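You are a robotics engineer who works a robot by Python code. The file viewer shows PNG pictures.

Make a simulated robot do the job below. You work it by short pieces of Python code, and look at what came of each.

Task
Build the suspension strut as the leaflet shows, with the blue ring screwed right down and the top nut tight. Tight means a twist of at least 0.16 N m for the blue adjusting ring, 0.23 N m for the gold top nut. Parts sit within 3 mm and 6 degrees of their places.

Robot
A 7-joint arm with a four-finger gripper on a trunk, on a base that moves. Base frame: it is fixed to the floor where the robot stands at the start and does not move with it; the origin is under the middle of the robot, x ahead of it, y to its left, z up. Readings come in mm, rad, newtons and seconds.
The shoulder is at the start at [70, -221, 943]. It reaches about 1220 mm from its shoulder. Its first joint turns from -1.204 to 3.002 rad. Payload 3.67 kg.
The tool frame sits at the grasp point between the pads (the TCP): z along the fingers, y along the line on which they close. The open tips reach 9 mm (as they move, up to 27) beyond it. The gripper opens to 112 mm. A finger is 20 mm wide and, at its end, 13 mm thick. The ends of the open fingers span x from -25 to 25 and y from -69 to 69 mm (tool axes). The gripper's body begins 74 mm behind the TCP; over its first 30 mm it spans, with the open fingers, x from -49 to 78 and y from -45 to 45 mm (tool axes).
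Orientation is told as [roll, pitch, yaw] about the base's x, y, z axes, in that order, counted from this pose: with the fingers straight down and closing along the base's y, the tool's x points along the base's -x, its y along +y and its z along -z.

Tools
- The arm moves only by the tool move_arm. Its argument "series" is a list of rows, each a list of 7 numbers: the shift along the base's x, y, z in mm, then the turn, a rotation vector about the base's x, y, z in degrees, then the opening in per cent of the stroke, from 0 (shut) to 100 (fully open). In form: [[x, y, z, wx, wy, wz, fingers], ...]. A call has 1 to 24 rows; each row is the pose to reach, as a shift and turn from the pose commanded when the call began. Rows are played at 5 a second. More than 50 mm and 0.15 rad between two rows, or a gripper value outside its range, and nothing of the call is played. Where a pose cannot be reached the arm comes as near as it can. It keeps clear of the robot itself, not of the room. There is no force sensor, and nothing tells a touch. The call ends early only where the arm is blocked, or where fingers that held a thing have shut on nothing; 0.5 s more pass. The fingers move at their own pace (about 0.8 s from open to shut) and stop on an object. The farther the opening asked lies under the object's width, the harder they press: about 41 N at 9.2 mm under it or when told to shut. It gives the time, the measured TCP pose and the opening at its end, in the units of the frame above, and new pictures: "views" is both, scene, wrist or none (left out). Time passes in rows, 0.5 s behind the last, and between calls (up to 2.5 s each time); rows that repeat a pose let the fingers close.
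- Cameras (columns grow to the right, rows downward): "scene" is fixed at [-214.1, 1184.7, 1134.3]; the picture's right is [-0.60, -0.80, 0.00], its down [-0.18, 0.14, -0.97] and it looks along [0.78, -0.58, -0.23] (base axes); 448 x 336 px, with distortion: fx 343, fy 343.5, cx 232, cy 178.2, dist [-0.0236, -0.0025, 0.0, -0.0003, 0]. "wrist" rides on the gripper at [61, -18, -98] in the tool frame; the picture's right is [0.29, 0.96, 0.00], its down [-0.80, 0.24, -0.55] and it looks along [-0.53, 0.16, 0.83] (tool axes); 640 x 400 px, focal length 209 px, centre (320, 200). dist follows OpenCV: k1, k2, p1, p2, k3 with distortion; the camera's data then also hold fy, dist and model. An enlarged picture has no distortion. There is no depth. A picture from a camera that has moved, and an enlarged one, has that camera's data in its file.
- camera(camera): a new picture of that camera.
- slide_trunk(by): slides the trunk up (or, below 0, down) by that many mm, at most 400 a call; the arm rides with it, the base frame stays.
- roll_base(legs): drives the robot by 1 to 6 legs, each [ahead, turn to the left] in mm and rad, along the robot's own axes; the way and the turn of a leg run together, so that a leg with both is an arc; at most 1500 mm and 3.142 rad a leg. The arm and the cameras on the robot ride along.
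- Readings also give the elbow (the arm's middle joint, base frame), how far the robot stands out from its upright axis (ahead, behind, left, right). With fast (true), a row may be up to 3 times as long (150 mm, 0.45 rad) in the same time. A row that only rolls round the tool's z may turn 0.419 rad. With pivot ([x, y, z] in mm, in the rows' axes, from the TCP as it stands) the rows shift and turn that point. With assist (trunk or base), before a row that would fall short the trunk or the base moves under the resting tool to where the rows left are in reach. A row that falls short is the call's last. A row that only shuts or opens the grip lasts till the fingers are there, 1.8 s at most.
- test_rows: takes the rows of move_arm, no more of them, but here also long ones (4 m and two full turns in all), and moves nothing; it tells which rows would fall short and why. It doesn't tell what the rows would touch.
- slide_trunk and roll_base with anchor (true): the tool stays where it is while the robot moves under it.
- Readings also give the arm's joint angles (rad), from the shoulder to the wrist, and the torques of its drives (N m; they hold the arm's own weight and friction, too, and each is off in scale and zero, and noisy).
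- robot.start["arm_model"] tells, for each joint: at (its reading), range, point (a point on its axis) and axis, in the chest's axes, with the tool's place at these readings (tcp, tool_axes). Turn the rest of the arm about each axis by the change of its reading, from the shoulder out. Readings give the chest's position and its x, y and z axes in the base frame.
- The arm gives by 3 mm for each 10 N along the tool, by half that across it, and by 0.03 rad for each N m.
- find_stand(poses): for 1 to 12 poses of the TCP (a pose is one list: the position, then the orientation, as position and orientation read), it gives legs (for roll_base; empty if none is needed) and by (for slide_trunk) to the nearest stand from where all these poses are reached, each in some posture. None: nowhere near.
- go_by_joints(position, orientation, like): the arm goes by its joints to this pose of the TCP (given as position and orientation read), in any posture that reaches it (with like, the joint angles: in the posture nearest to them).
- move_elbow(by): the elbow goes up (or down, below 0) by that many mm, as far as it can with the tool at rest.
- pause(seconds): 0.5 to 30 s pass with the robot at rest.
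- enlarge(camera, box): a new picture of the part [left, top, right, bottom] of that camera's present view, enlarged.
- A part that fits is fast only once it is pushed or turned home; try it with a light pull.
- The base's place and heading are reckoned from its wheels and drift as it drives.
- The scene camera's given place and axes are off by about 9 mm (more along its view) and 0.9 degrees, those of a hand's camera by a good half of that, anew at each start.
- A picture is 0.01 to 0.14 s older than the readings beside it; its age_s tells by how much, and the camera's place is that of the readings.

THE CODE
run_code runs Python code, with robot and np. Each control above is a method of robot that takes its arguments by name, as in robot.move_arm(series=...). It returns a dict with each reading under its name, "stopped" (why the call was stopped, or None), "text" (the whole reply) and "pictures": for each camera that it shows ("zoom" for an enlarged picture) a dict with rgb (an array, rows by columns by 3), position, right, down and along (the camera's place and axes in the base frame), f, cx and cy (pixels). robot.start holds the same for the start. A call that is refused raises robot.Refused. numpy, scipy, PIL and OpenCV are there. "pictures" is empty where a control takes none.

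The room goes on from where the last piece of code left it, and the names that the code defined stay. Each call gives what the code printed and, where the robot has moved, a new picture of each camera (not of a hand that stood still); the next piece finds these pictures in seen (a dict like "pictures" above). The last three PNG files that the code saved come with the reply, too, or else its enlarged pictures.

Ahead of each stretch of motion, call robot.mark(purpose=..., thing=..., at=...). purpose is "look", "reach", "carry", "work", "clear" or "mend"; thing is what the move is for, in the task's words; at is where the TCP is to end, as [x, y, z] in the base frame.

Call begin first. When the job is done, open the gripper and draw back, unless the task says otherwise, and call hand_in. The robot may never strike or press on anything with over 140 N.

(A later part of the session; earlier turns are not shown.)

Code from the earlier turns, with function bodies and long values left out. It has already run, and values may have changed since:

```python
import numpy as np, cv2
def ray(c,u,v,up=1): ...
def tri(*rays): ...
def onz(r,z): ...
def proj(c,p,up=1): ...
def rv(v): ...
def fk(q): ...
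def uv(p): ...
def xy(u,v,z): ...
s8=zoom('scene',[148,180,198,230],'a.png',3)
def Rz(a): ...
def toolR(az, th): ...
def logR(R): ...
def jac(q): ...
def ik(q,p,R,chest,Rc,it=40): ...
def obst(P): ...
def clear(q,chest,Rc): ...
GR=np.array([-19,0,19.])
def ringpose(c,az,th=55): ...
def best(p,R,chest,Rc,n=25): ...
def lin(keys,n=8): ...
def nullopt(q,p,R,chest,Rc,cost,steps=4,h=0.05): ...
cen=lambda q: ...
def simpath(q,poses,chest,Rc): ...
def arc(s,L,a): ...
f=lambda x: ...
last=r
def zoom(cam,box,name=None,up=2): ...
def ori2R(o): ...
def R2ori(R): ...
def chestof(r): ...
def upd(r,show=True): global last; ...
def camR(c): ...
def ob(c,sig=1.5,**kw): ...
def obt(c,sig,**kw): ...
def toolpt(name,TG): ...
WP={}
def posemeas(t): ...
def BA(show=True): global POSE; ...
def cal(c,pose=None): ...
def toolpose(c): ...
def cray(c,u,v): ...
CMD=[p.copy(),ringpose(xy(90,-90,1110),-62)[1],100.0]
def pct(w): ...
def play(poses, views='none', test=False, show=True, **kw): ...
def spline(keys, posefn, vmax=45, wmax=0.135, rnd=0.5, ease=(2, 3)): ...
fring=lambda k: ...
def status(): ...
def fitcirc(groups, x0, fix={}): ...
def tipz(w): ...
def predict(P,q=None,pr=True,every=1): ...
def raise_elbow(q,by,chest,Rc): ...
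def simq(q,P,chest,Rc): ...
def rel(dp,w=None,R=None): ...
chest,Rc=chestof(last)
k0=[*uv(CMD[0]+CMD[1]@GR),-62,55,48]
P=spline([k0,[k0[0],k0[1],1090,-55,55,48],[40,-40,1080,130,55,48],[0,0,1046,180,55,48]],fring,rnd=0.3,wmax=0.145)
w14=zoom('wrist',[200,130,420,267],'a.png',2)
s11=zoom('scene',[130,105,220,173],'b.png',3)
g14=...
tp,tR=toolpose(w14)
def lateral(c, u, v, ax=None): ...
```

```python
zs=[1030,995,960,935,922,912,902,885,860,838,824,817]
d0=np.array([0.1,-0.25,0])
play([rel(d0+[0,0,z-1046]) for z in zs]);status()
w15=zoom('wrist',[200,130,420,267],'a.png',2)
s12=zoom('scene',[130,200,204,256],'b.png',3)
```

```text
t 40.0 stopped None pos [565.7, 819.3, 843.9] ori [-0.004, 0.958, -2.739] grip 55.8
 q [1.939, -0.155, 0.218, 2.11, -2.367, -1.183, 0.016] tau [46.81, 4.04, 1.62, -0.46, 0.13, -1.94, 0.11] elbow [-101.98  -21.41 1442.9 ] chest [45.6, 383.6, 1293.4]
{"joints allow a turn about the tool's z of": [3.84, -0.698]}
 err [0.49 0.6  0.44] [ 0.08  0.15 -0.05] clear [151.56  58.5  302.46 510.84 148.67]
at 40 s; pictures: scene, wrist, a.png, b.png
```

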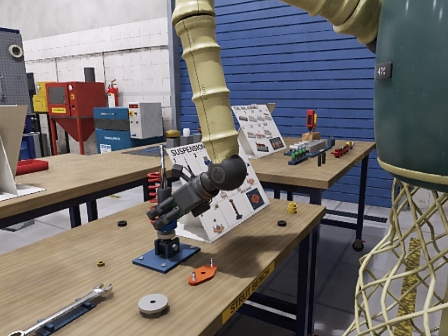

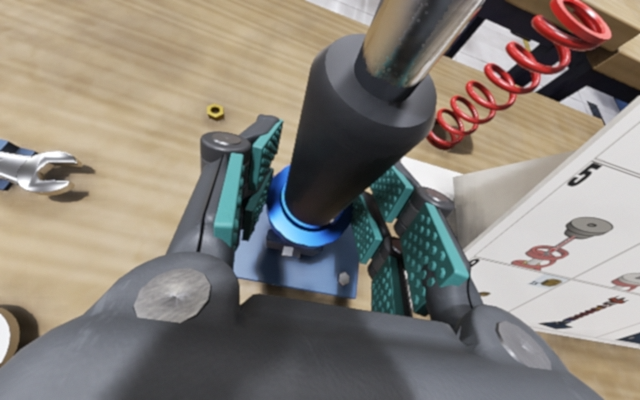

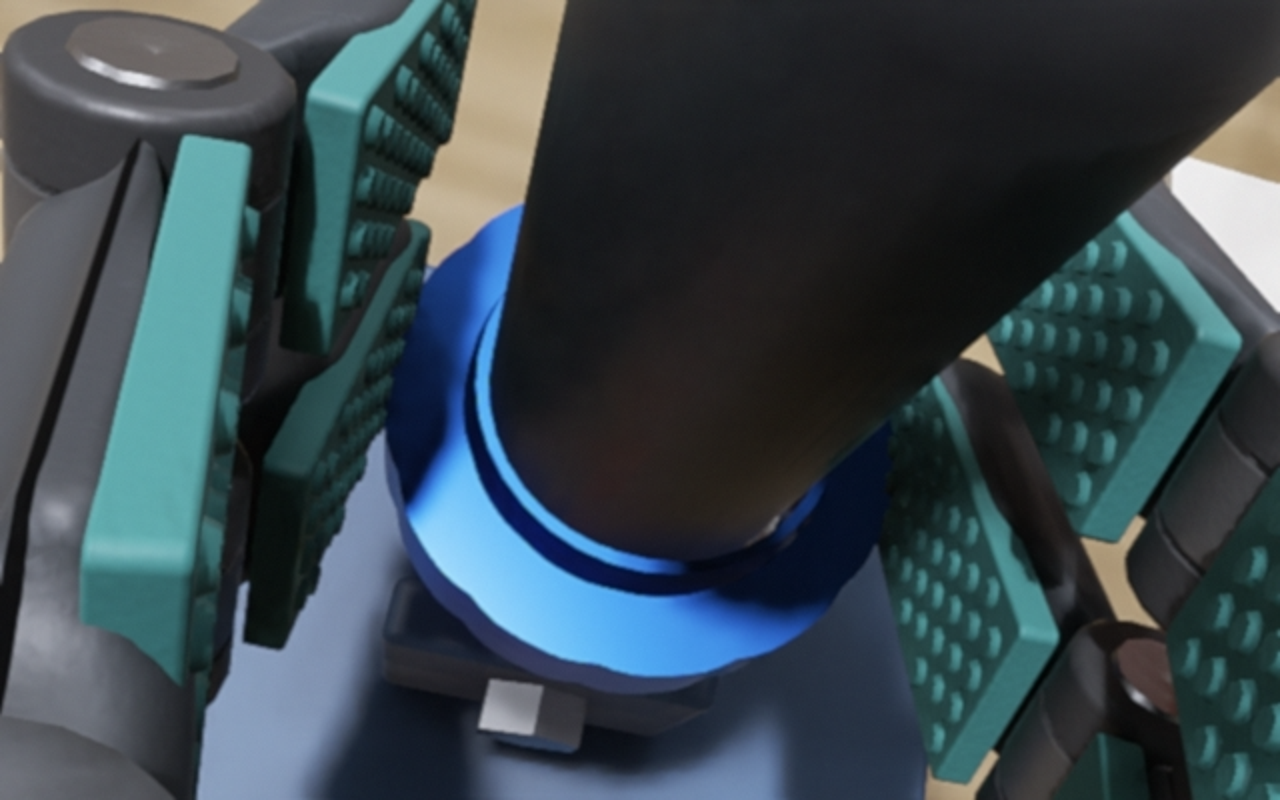

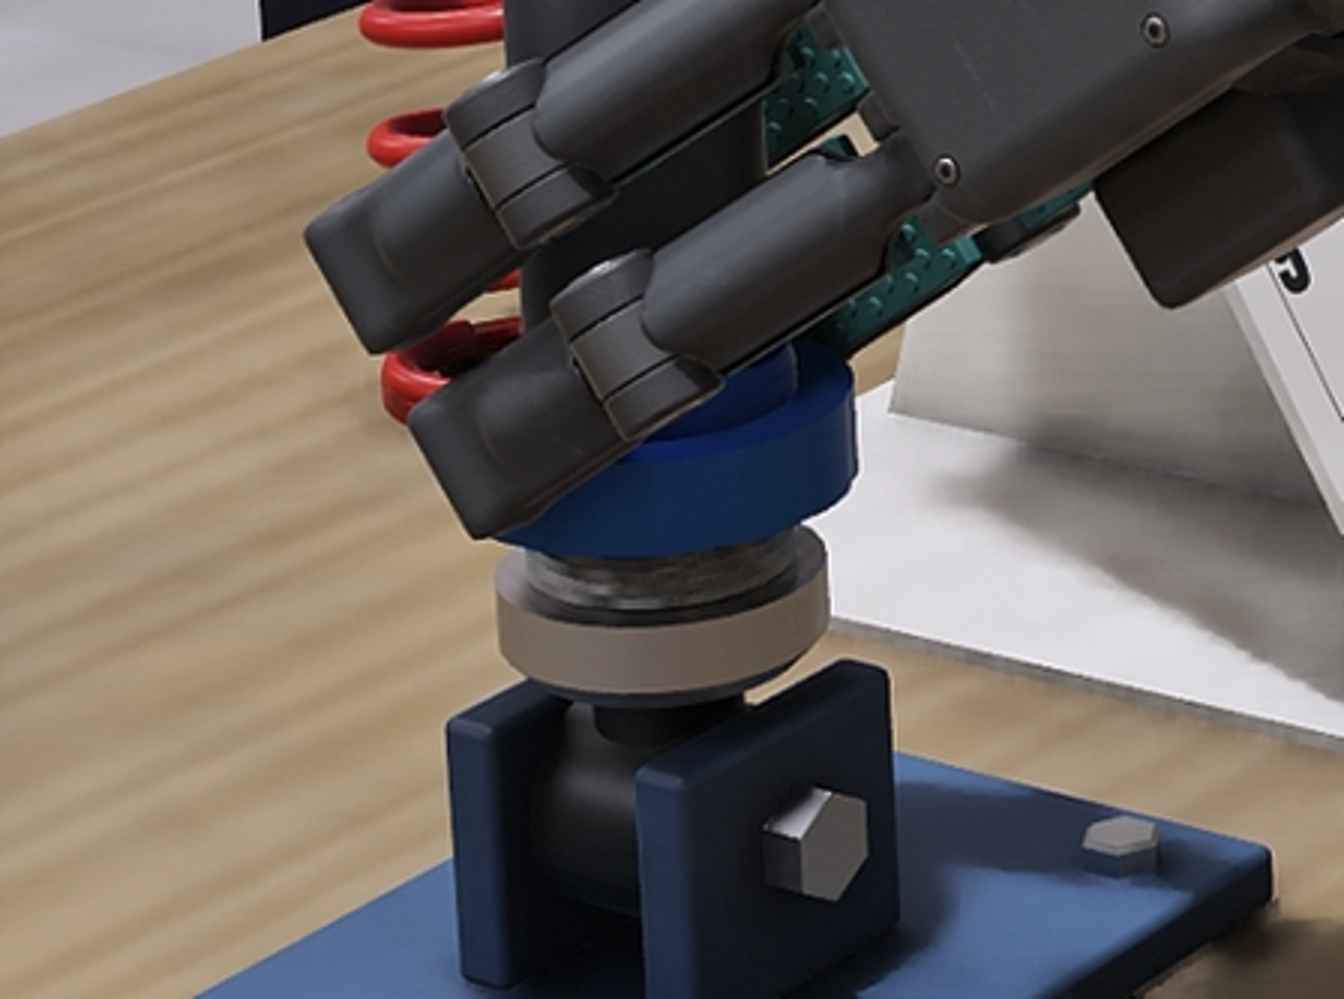

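```python
AXIS=np.array([569.25,820.8])
def zon(c,u,v,r,ax=None):
    # height at which a pixel's ray meets the near side of an upright cylinder
    ax=AXIS if ax is None else np.array(ax)[:2]
    o,d=cray(c,u,v);e=o[:2]-ax;a=d[:2]@d[:2];b=e@d[:2];cc=e@e-r*r
    s=(-b-np.sqrt(max(b*b-a*cc,0)))/a;return round(float(o[2]+s*d[2]),2)
def ringz(c):
    im=c['rgb'].astype(float);out=[]
    for u in range(195,250,6):
        col=im[:,u-1:u+2].mean(1);b=(col[:,2]-col[:,0])/(col.sum(1)+10)
        v0=int(proj(cal(c),[*(AXIS-24*np.array([.9,-.43])),787])[1])
        for v in range(v0,v0-70,-1):
            if b[v]>0.22 and b[v-2]>0.25:
                vv=v+0.5+(b[v]-0.22)/(b[v]-b[v+1]);out.append(zon(c,(u+.5)*c['up'],vv*c['up'],28.7));break
    return np.round(np.median(out),2),np.round(np.std(out),2),len(out)
print(zon(s12,660,557,28.7),zon(s12,665,626,24.2),ringz(s12))
play([rel([0,0,-z]) for z in (2,4,5.5)]);status()
s13=zoom('scene',[130,200,204,256],'b.png',3);print(ringz(s13),(CMD[0]+CMD[1]@GR))
```

```text
805.25 792.94 (np.float64(805.49), np.float64(0.09), 10)
t 41.0 stopped None pos [564.6, 819.8, 839.1] ori [-0.002, 0.958, -2.739] grip 55.8
 q [1.93, -0.157, 0.216, 2.103, -2.367, -1.185, 0.017] tau [45.36, 4.61, 1.63, -0.42, -0.12, -1.72, 0.14] elbow [-101.85  -18.31 1439.6 ] chest [45.4, 383.6, 1293.4]
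{"joints allow a turn about the tool's z of": [3.84, -0.698]}
 err [-0.61  1.1   1.14] [ 0.02  0.13 -0.14] clear [150.4   58.64 302.66 510.98 144.36]
(np.float64(801.12), np.float64(0.1), 10) [569.5  820.55 811.5 ]
at 41 s; pictures: scene, wrist, b.png
```

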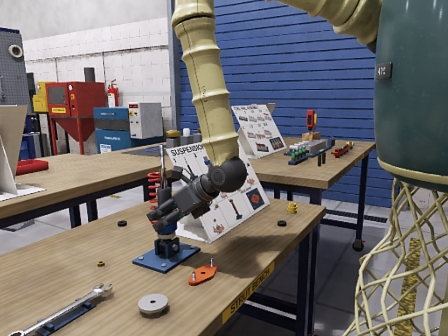

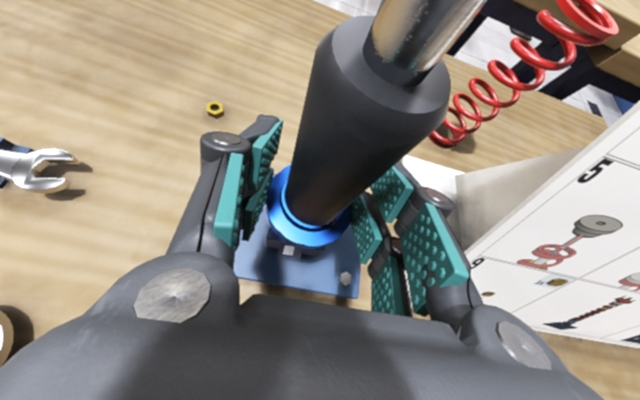

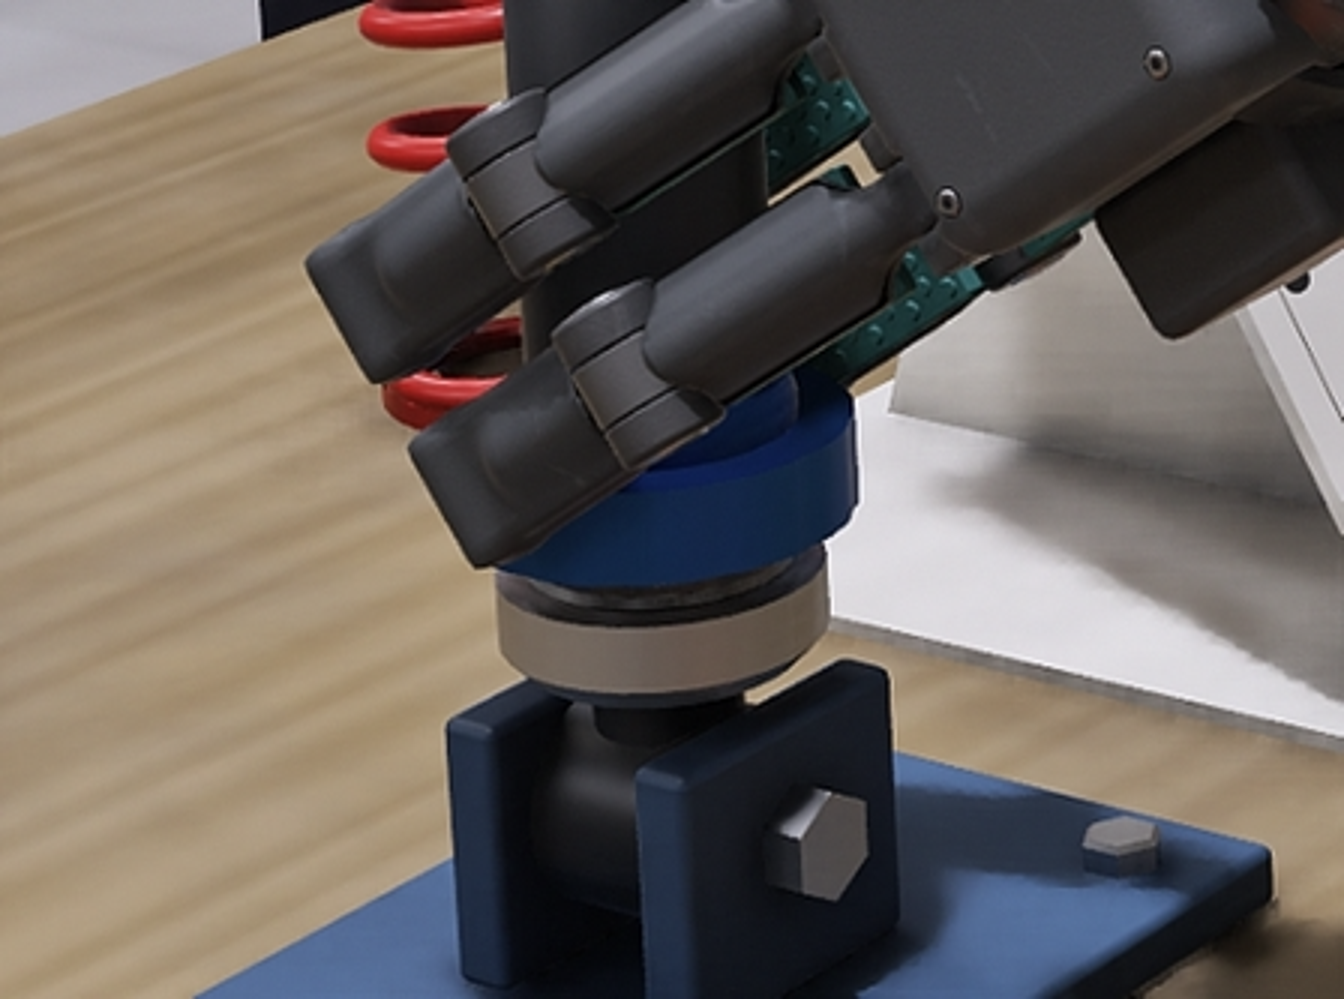

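```python
AXC=np.array([569.35,820.7])
def stroke(a0,a1,z0,z1,w,wmax=0.148,ease=(2,2)):
    tot=abs(np.radians(a1-a0))/wmax;n=1
    while True:
        i=np.arange(n);v=np.minimum(1,np.minimum((i+1)/ease[0],(n-i)/ease[1]))
        if v.sum()>=tot:break
        n+=1
    s=np.cumsum(v)/v.sum()
    return [(*ringpose([*AXC,z0+(z1-z0)*t],a0+(a1-a0)*t),pct(w)) for t in s]
P=stroke(180,0,811.2,810.2,48);print(len(P))
chest,Rc=chestof(last);print(simq(np.array(last['joint angles']),P,chest,Rc)[1]);play(P,test=True)
robot.mark(purpose='work',thing='blue adjusting ring',at=P[-1][0].tolist())
play(P);status()
s13=zoom('scene',[130,200,204,256],'b.png',3);print(ringz(s13),(CMD[0]+CMD[1]@GR))
w15=zoom('wrist',[200,130,420,267],'a.png',2)
```

```text
23
e0.000 j2:0.24 c[ 51.  49. 123.] q[ 1.71  0.45  0.55  1.37 -0.21 -1.32  0.65]
every row is in reach
t 45.9 stopped None pos [574.8, 823.2, 836.2] ori [0.009, 0.96, 0.416] grip 55.8
 q [1.702, 0.45, 0.557, 1.375, -0.222, -1.318, 0.646] tau [53.55, -4.46, 13.02, -5.11, 0.55, -1.83, 0.15] elbow [  39.34 -279.78 1328.4 ] chest [46.1, 383.3, 1293.1]
{"joints allow a turn about the tool's z of": [3.142, -4.189]}
 err [ 1.16  0.65 -0.46] [0.27 0.12 0.11] clear [ 50.2   55.84 124.26 487.28 141.67]
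(np.float64(797.9), np.float64(0.3), 10) [569.35 820.7  810.2 ]
at 46 s; pictures: scene, wrist, b.png, a.png
```

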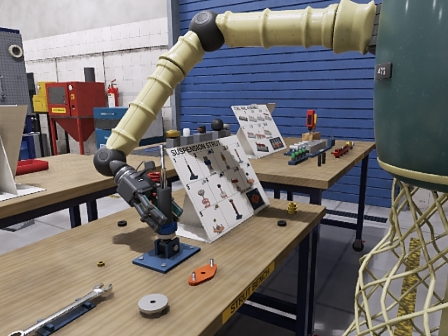

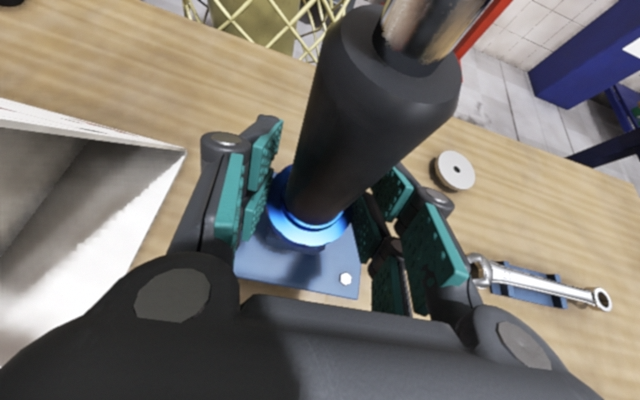

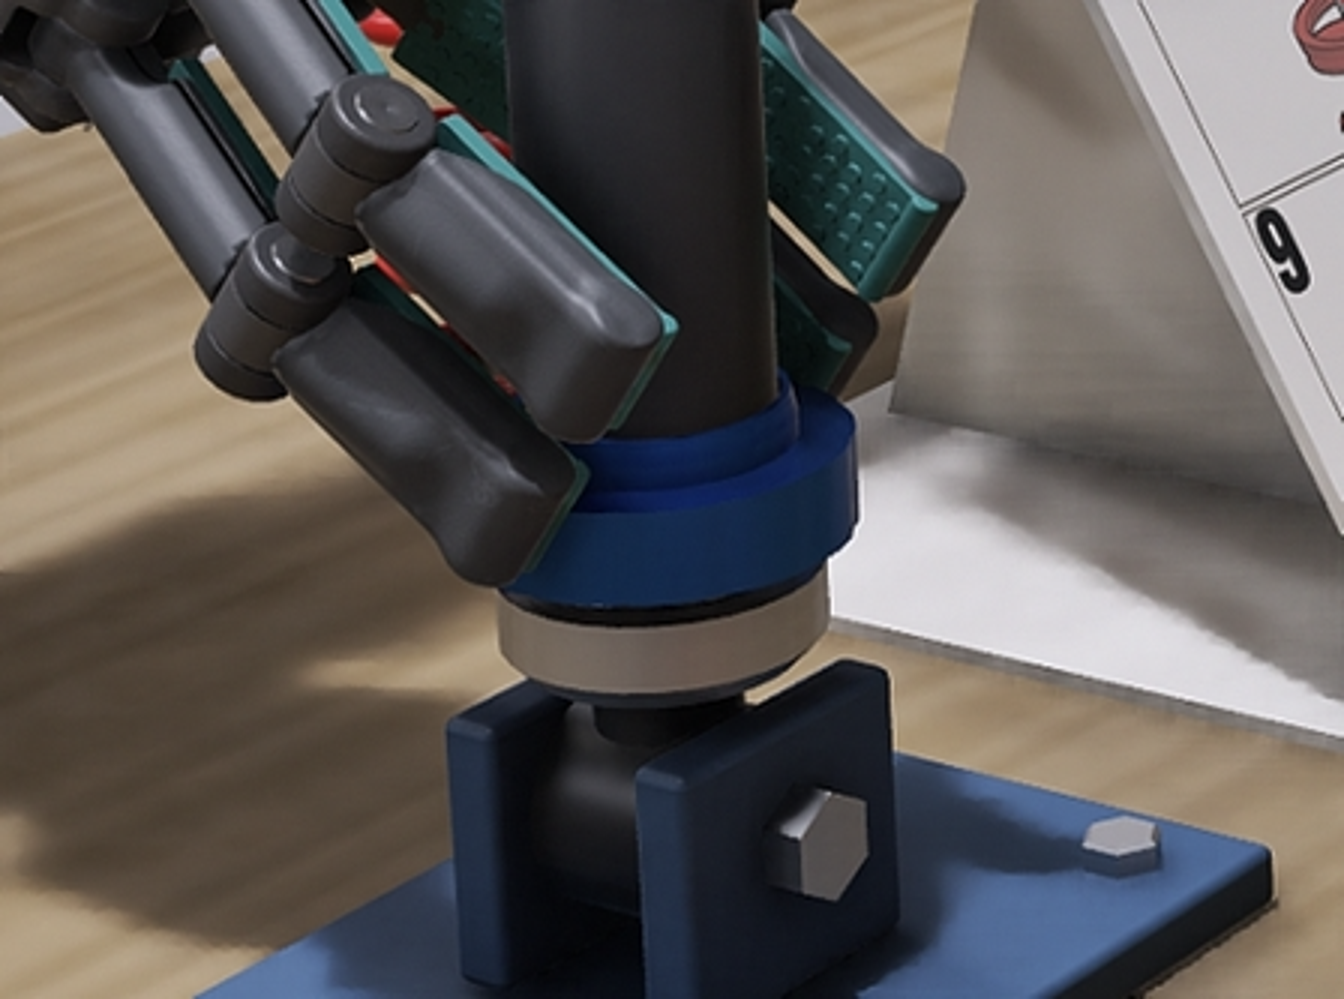

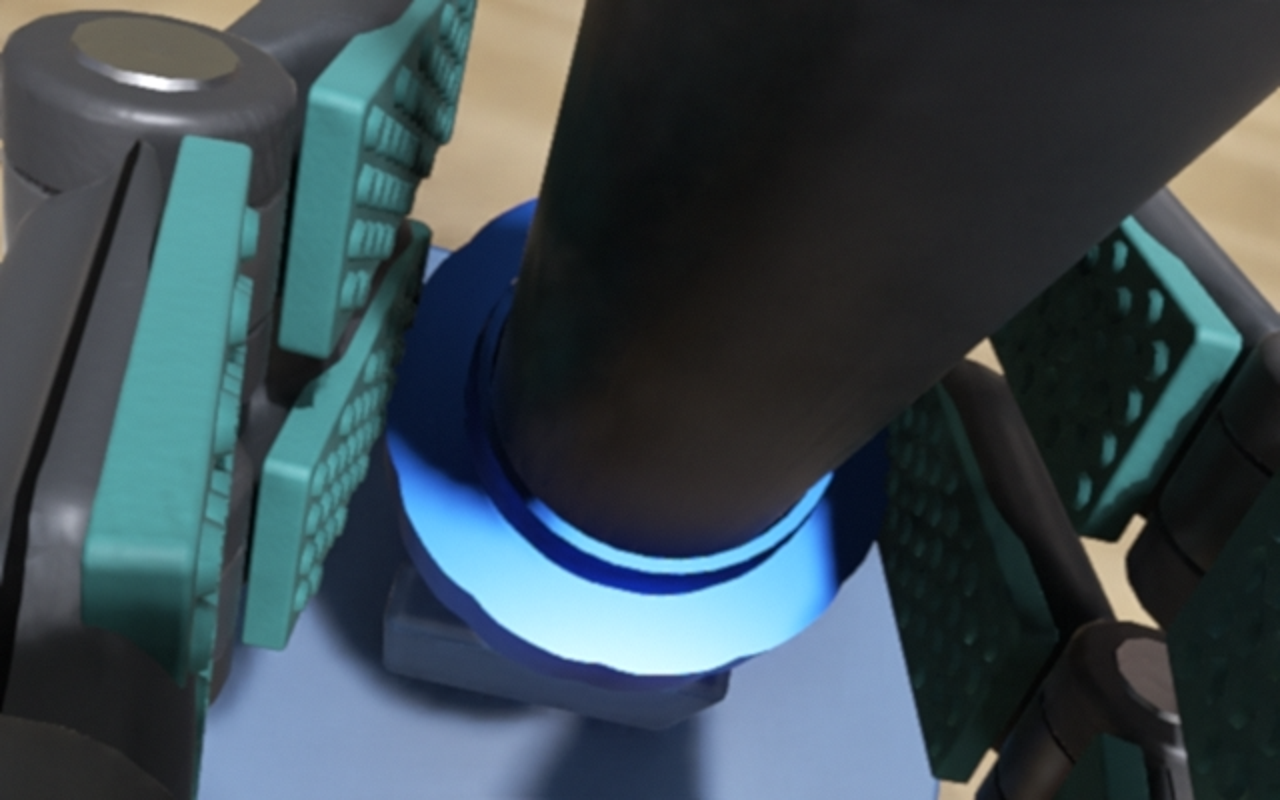

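```python
P=[rel([0,0,0],68)]+stroke(0,180,810.2,808.8,68)
robot.mark(purpose='work',thing='blue adjusting ring',at=P[-1][0].tolist())
play(P);status()
s13=zoom('scene',[130,200,204,256],'b.png',3);print(ringz(s13),(CMD[0]+CMD[1]@GR))
w15=zoom('wrist',[200,130,420,267],'a.png',2)
```

```text
t 51.3 stopped None pos [565.6, 818.7, 835.2] ori [0.005, 0.96, -2.729] grip 67.9
 q [1.927, -0.176, 0.202, 2.1, -2.367, -1.176, 0.031] tau [45.68, 4.13, 2.78, -1.15, 0.05, -1.72, 0.12] elbow [-106.85   -9.95 1436.8 ] chest [45.7, 383.5, 1292.9]
{"joints allow a turn about the tool's z of": [3.84, -0.524]}
 err [ 0.54 -0.15 -0.06] [-0.15 -0.07  0.11] clear [148.43  58.69 302.08 510.36 140.67]
(np.float64(797.89), np.float64(0.33), 10) [569.35 820.7  808.8 ]
at 51 s; pictures: scene, wrist, b.png, a.png
```

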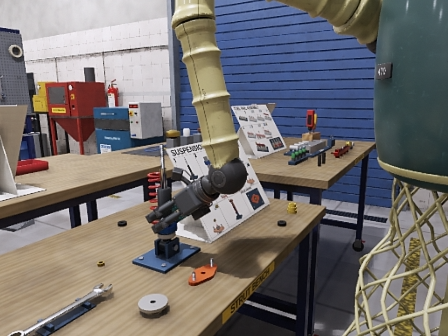

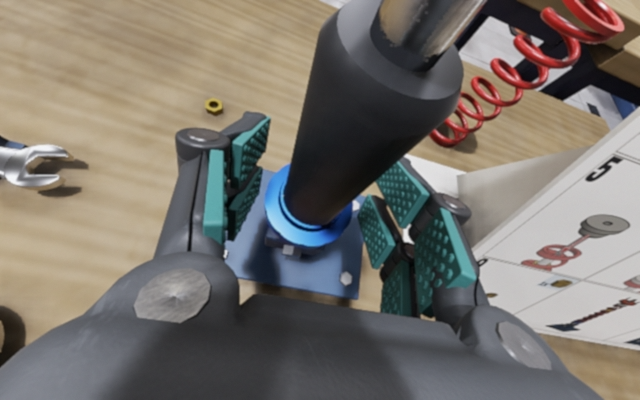

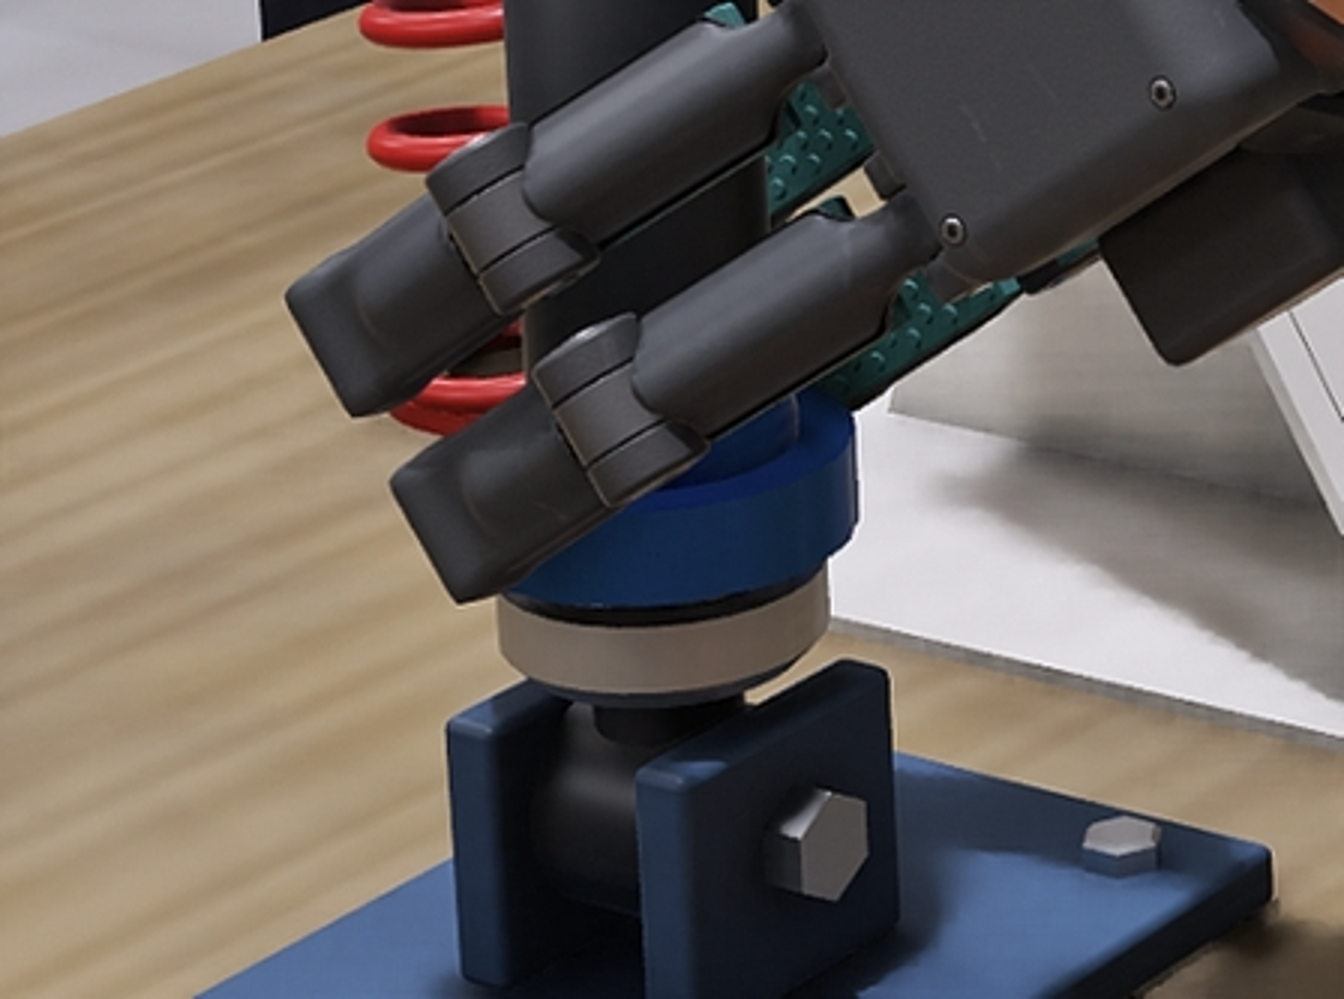

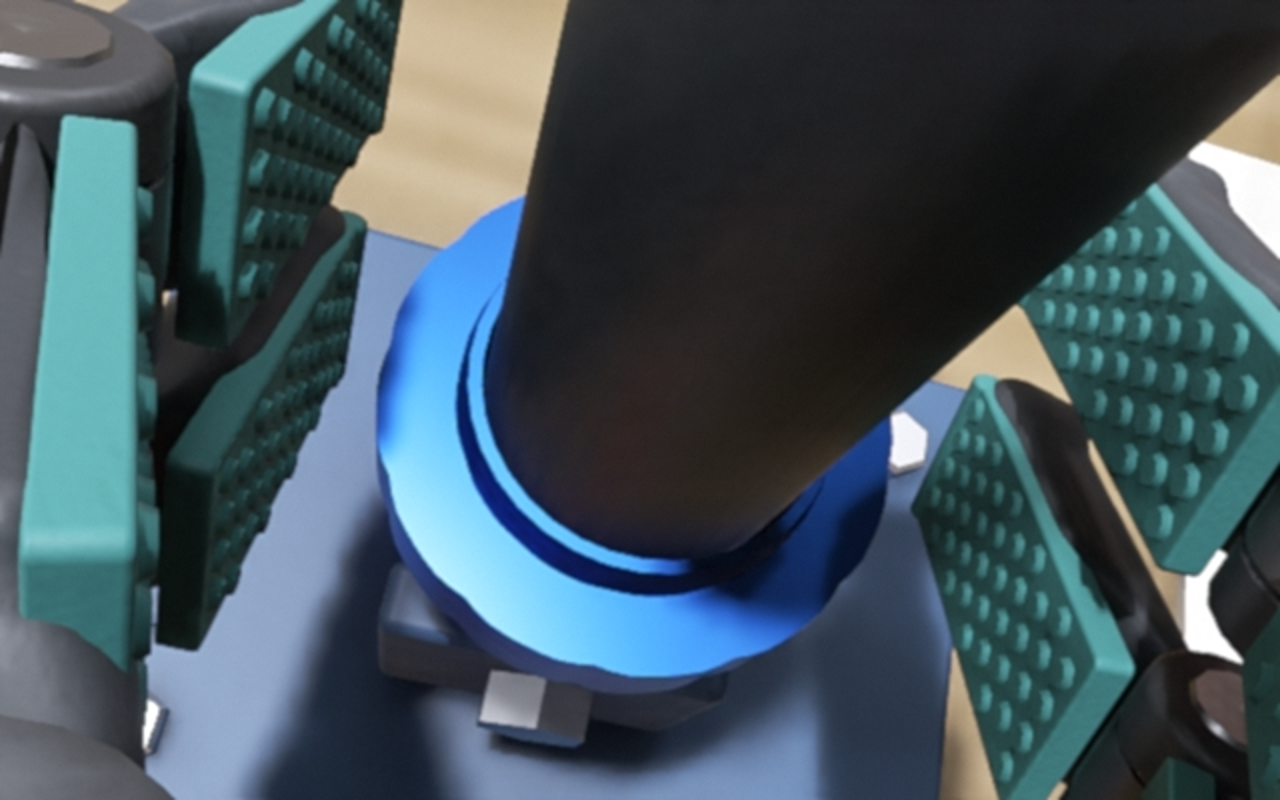

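```python
P=[rel([0,0,0],52.5)]+stroke(180,0,808.8,807.6,52.5)
robot.mark(purpose='work',thing='blue adjusting ring',at=P[-1][0].tolist())
play(P);status()
s13=zoom('scene',[130,200,204,256],'b.png',3);print(ringz(s13),(CMD[0]+CMD[1]@GR))
w15=zoom('wrist',[200,130,420,267],'a.png',2)
```

```text
t 56.7 stopped None pos [574.0, 823.0, 835.2] ori [0.005, 0.963, 0.408] grip 56.1
 q [1.702, 0.445, 0.546, 1.37, -0.208, -1.318, 0.642] tau [53.65, -2.55, 12.72, -6.4, 0.58, -0.9, 0.23] elbow [  38.16 -277.96 1325.2 ] chest [47.7, 383.4, 1292.9]
{"joints allow a turn about the tool's z of": [3.142, -4.189]}
 err [0.36 0.45 1.14] [ 0.08  0.23 -0.16] clear [ 49.94  58.85 121.52 487.15 139.89]
(np.float64(796.6), np.float64(0.13), 10) [569.35 820.7  807.6 ]
at 57 s; pictures: scene, wrist, b.png, a.png
```

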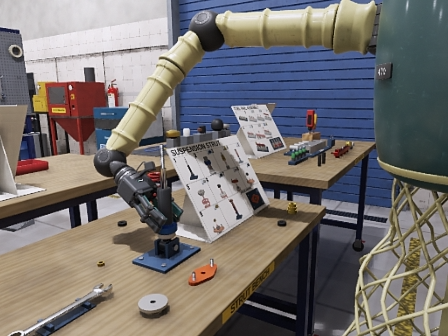

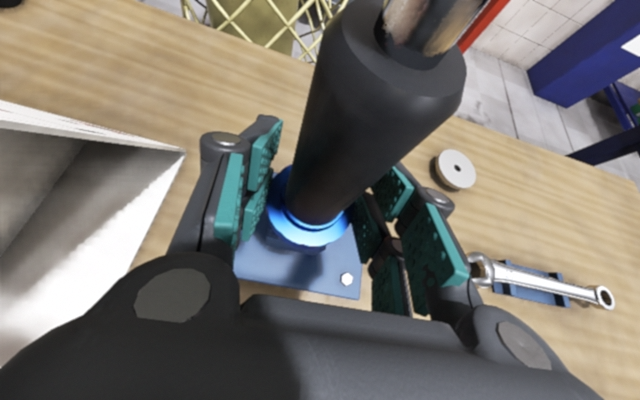

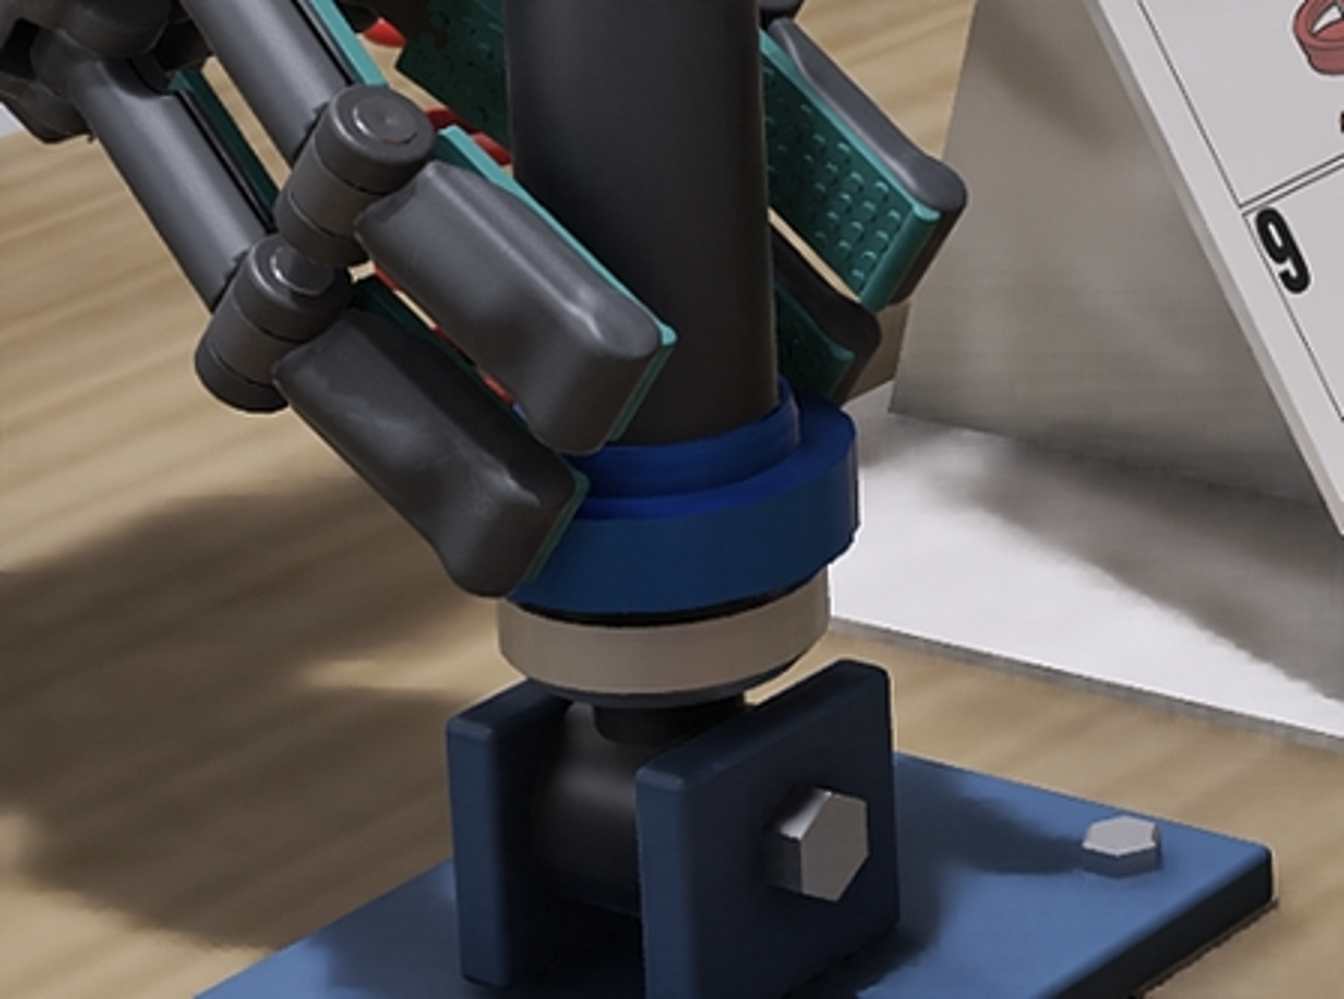

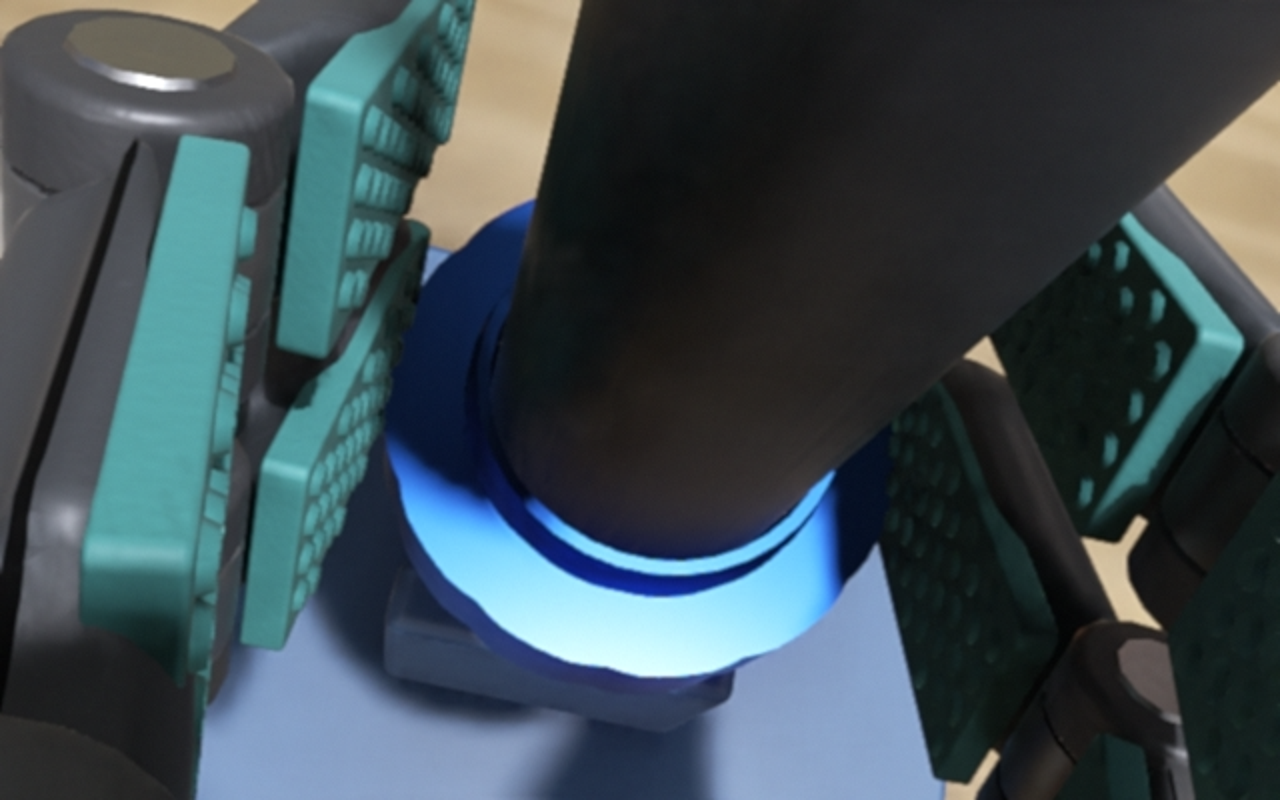

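```python
RS=[s13];WS=[w15]
def ringz2(c):
    im=c['rgb'].astype(float);out=[]
    for u in range(212,246,3):
        col=im[:,u-1:u+2].mean(1);b=col[:,2]-col[:,0]
        for v in range(130,175):
            if b[v]>30 and b[v+2]>30:
                vv=v+0.5-(b[v]-30)/(b[v]-b[v-1]);out.append(zon(c,(u+.5)*3,vv*3,18.0));break
    return round(float(np.mean(out)),2),round(float(np.std(out)),2)
print(ringz2(s13))
zc=807.6
def cycle(a_end=0,dz=1.15,w=52.5):
    global zc
    P=[rel([0,0,0],68)]+stroke(0,180,zc,zc,68);play(P,show=False)
    P=[rel([0,0,0],w)]+stroke(180,a_end,zc,zc-dz,w);zc-=dz
    play(P);status()
    RS.append(zoom('scene',[130,200,204,256],'b.png',3));WS.append(zoom('wrist',[200,130,420,267],'a.png',2))
    print(ringz(RS[-1]),ringz2(RS[-1]))
cycle();cycle()
```

```text
(817.87, 0.07)
{"joints allow a turn about the tool's z of": [3.84, -0.524]}
t 67.5 stopped None pos [573.6, 823.1, 833.6] ori [0.007, 0.961, 0.414] grip 55.9
 q [1.705, 0.438, 0.538, 1.372, -0.202, -1.316, 0.634] tau [54.05, -0.79, 12.21, -6.16, 0.7, -1.08, 0.28] elbow [  33.74 -275.84 1327.1 ] chest [48.3, 382.9, 1292.5]
{"joints allow a turn about the tool's z of": [3.142, -4.189]}
 err [-0.04  0.55  0.69] [0.19 0.15 0.09] clear [ 49.94  57.38 122.32 487.25 138.92]
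(np.float64(795.58), np.float64(0.19), 10) (816.87, 0.05)
{"joints allow a turn about the tool's z of": [3.84, -0.524]}
t 78.2 stopped None pos [575.2, 822.7, 832.8] ori [0.008, 0.963, 0.415] grip 56.0
 q [1.702, 0.436, 0.534, 1.367, -0.199, -1.318, 0.628] tau [53.79, -0.75, 12.28, -5.2, 0.92, -1.65, 0.16] elbow [  36.77 -273.88 1323.1 ] chest [47.9, 382.5, 1292.6]
{"joints allow a turn about the tool's z of": [3.142, -4.014]}
 err [1.56 0.15 1.04] [0.17 0.27 0.1 ] clear [ 48.31  57.76 120.16 487.07 136.46]
(np.float64(795.15), np.float64(0.12), 10) (815.89, 0.07)
at 78 s; pictures: scene, wrist, b.png, a.png
```

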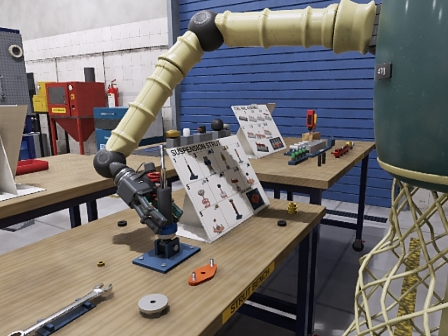

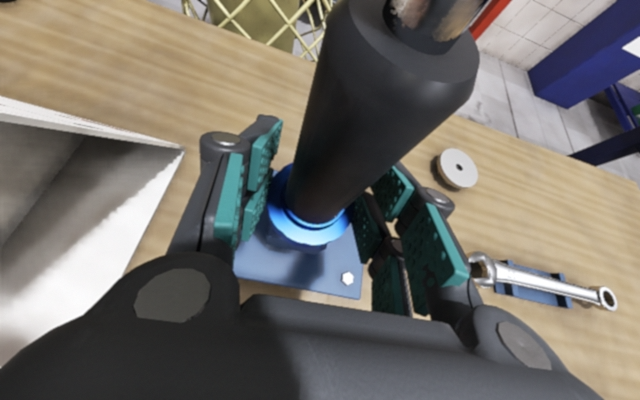

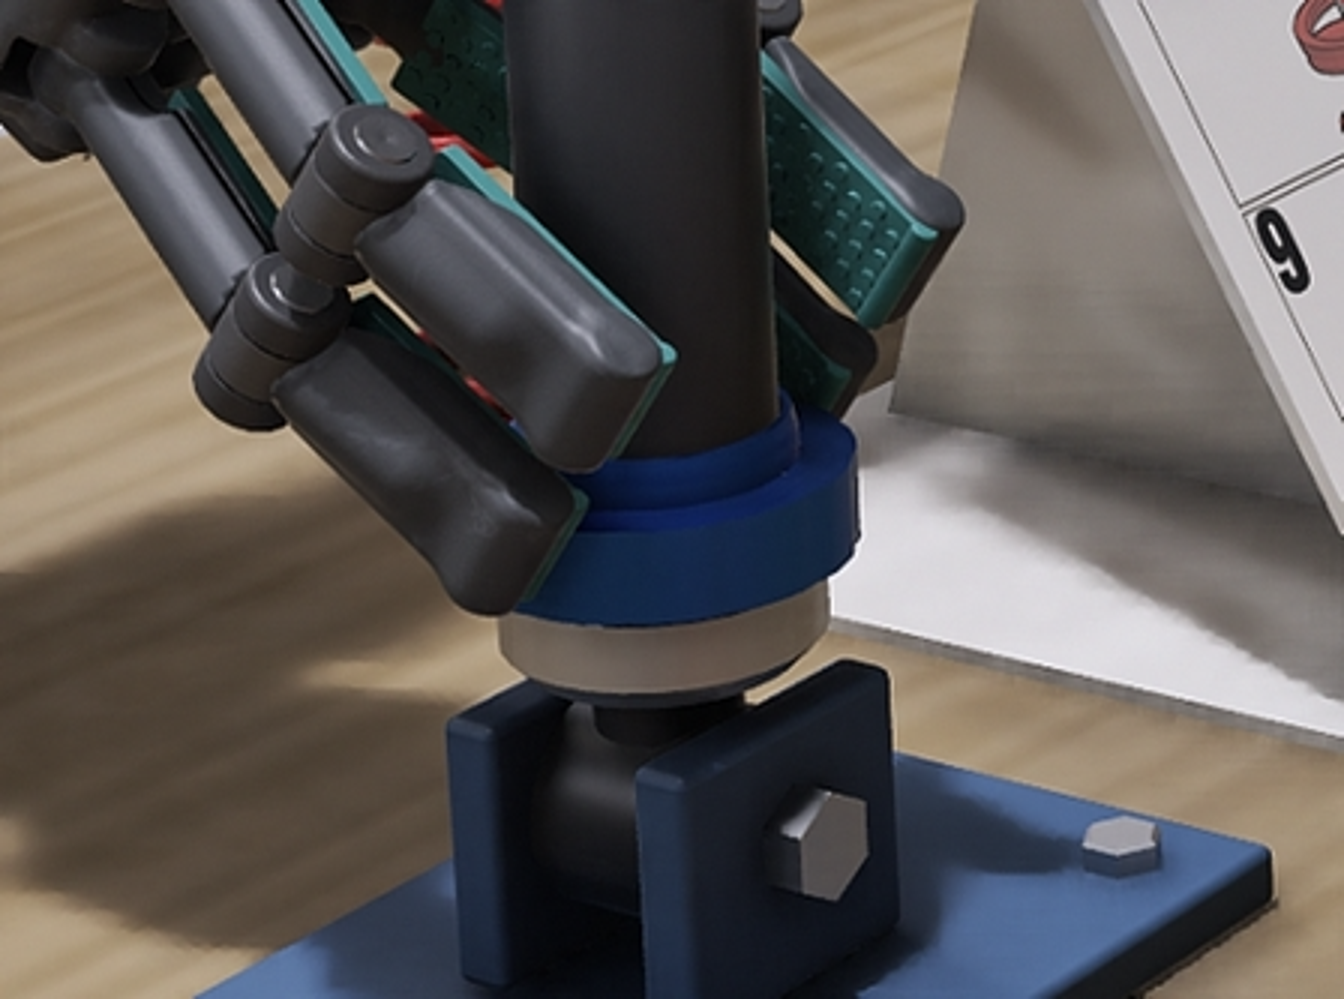

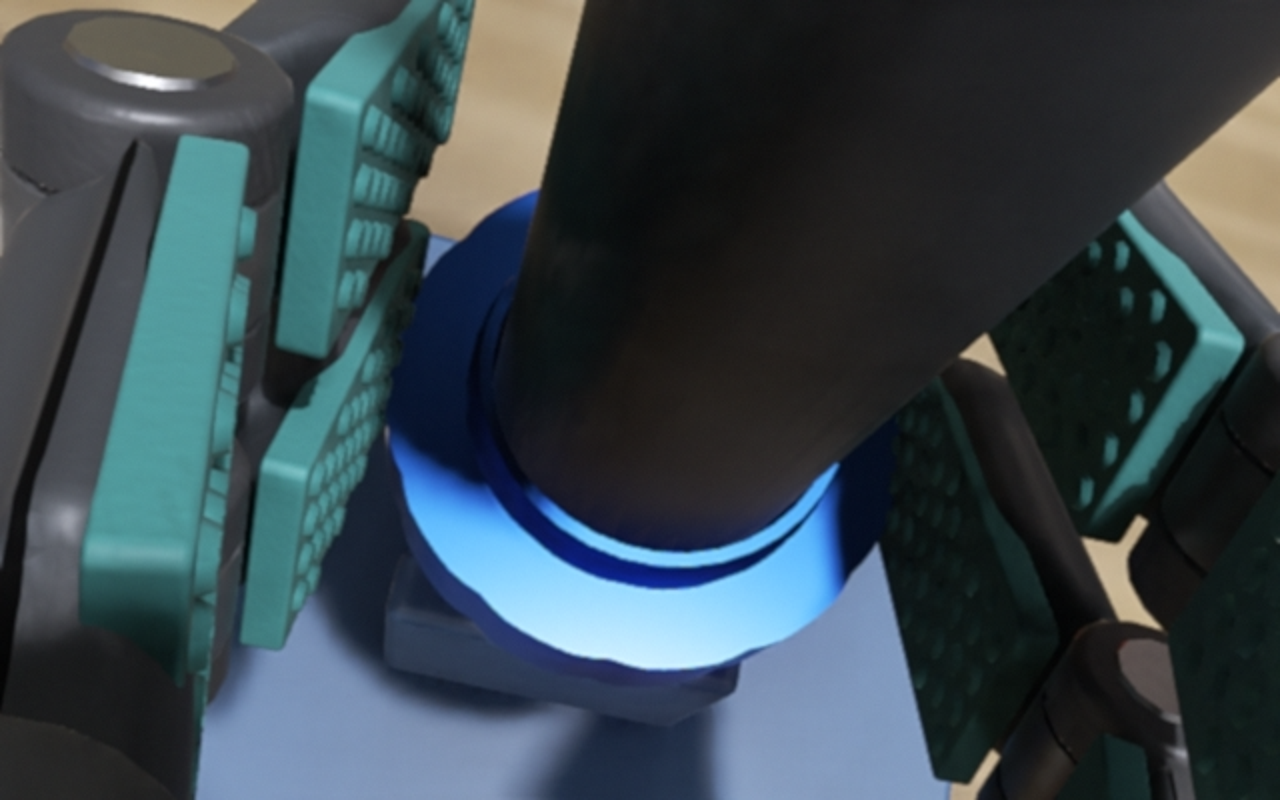

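```python
zc+=0.3
cycle(dz=1.0)
```

```text
{"joints allow a turn about the tool's z of": [3.84, -0.698]}
t 89.1 stopped None pos [574.0, 822.6, 832.0] ori [0.003, 0.965, 0.411] grip 55.9
 q [1.682, 0.459, 0.578, 1.363, -0.239, -1.325, 0.66] tau [54.35, -0.27, 12.44, -6.38, 0.57, -1.05, 0.28] elbow [  38.98 -283.65 1318.4 ] chest [48.3, 384.4, 1293.7]
{"joints allow a turn about the tool's z of": [3.142, -4.189]}
 err [0.36 0.05 0.94] [-0.03  0.31  0.11] clear [ 46.28  59.39 118.84 484.6  135.77]
(np.float64(794.34), np.float64(0.08), 10) (814.88, 0.1)
at 89 s; pictures: scene, wrist, b.png, a.png
```

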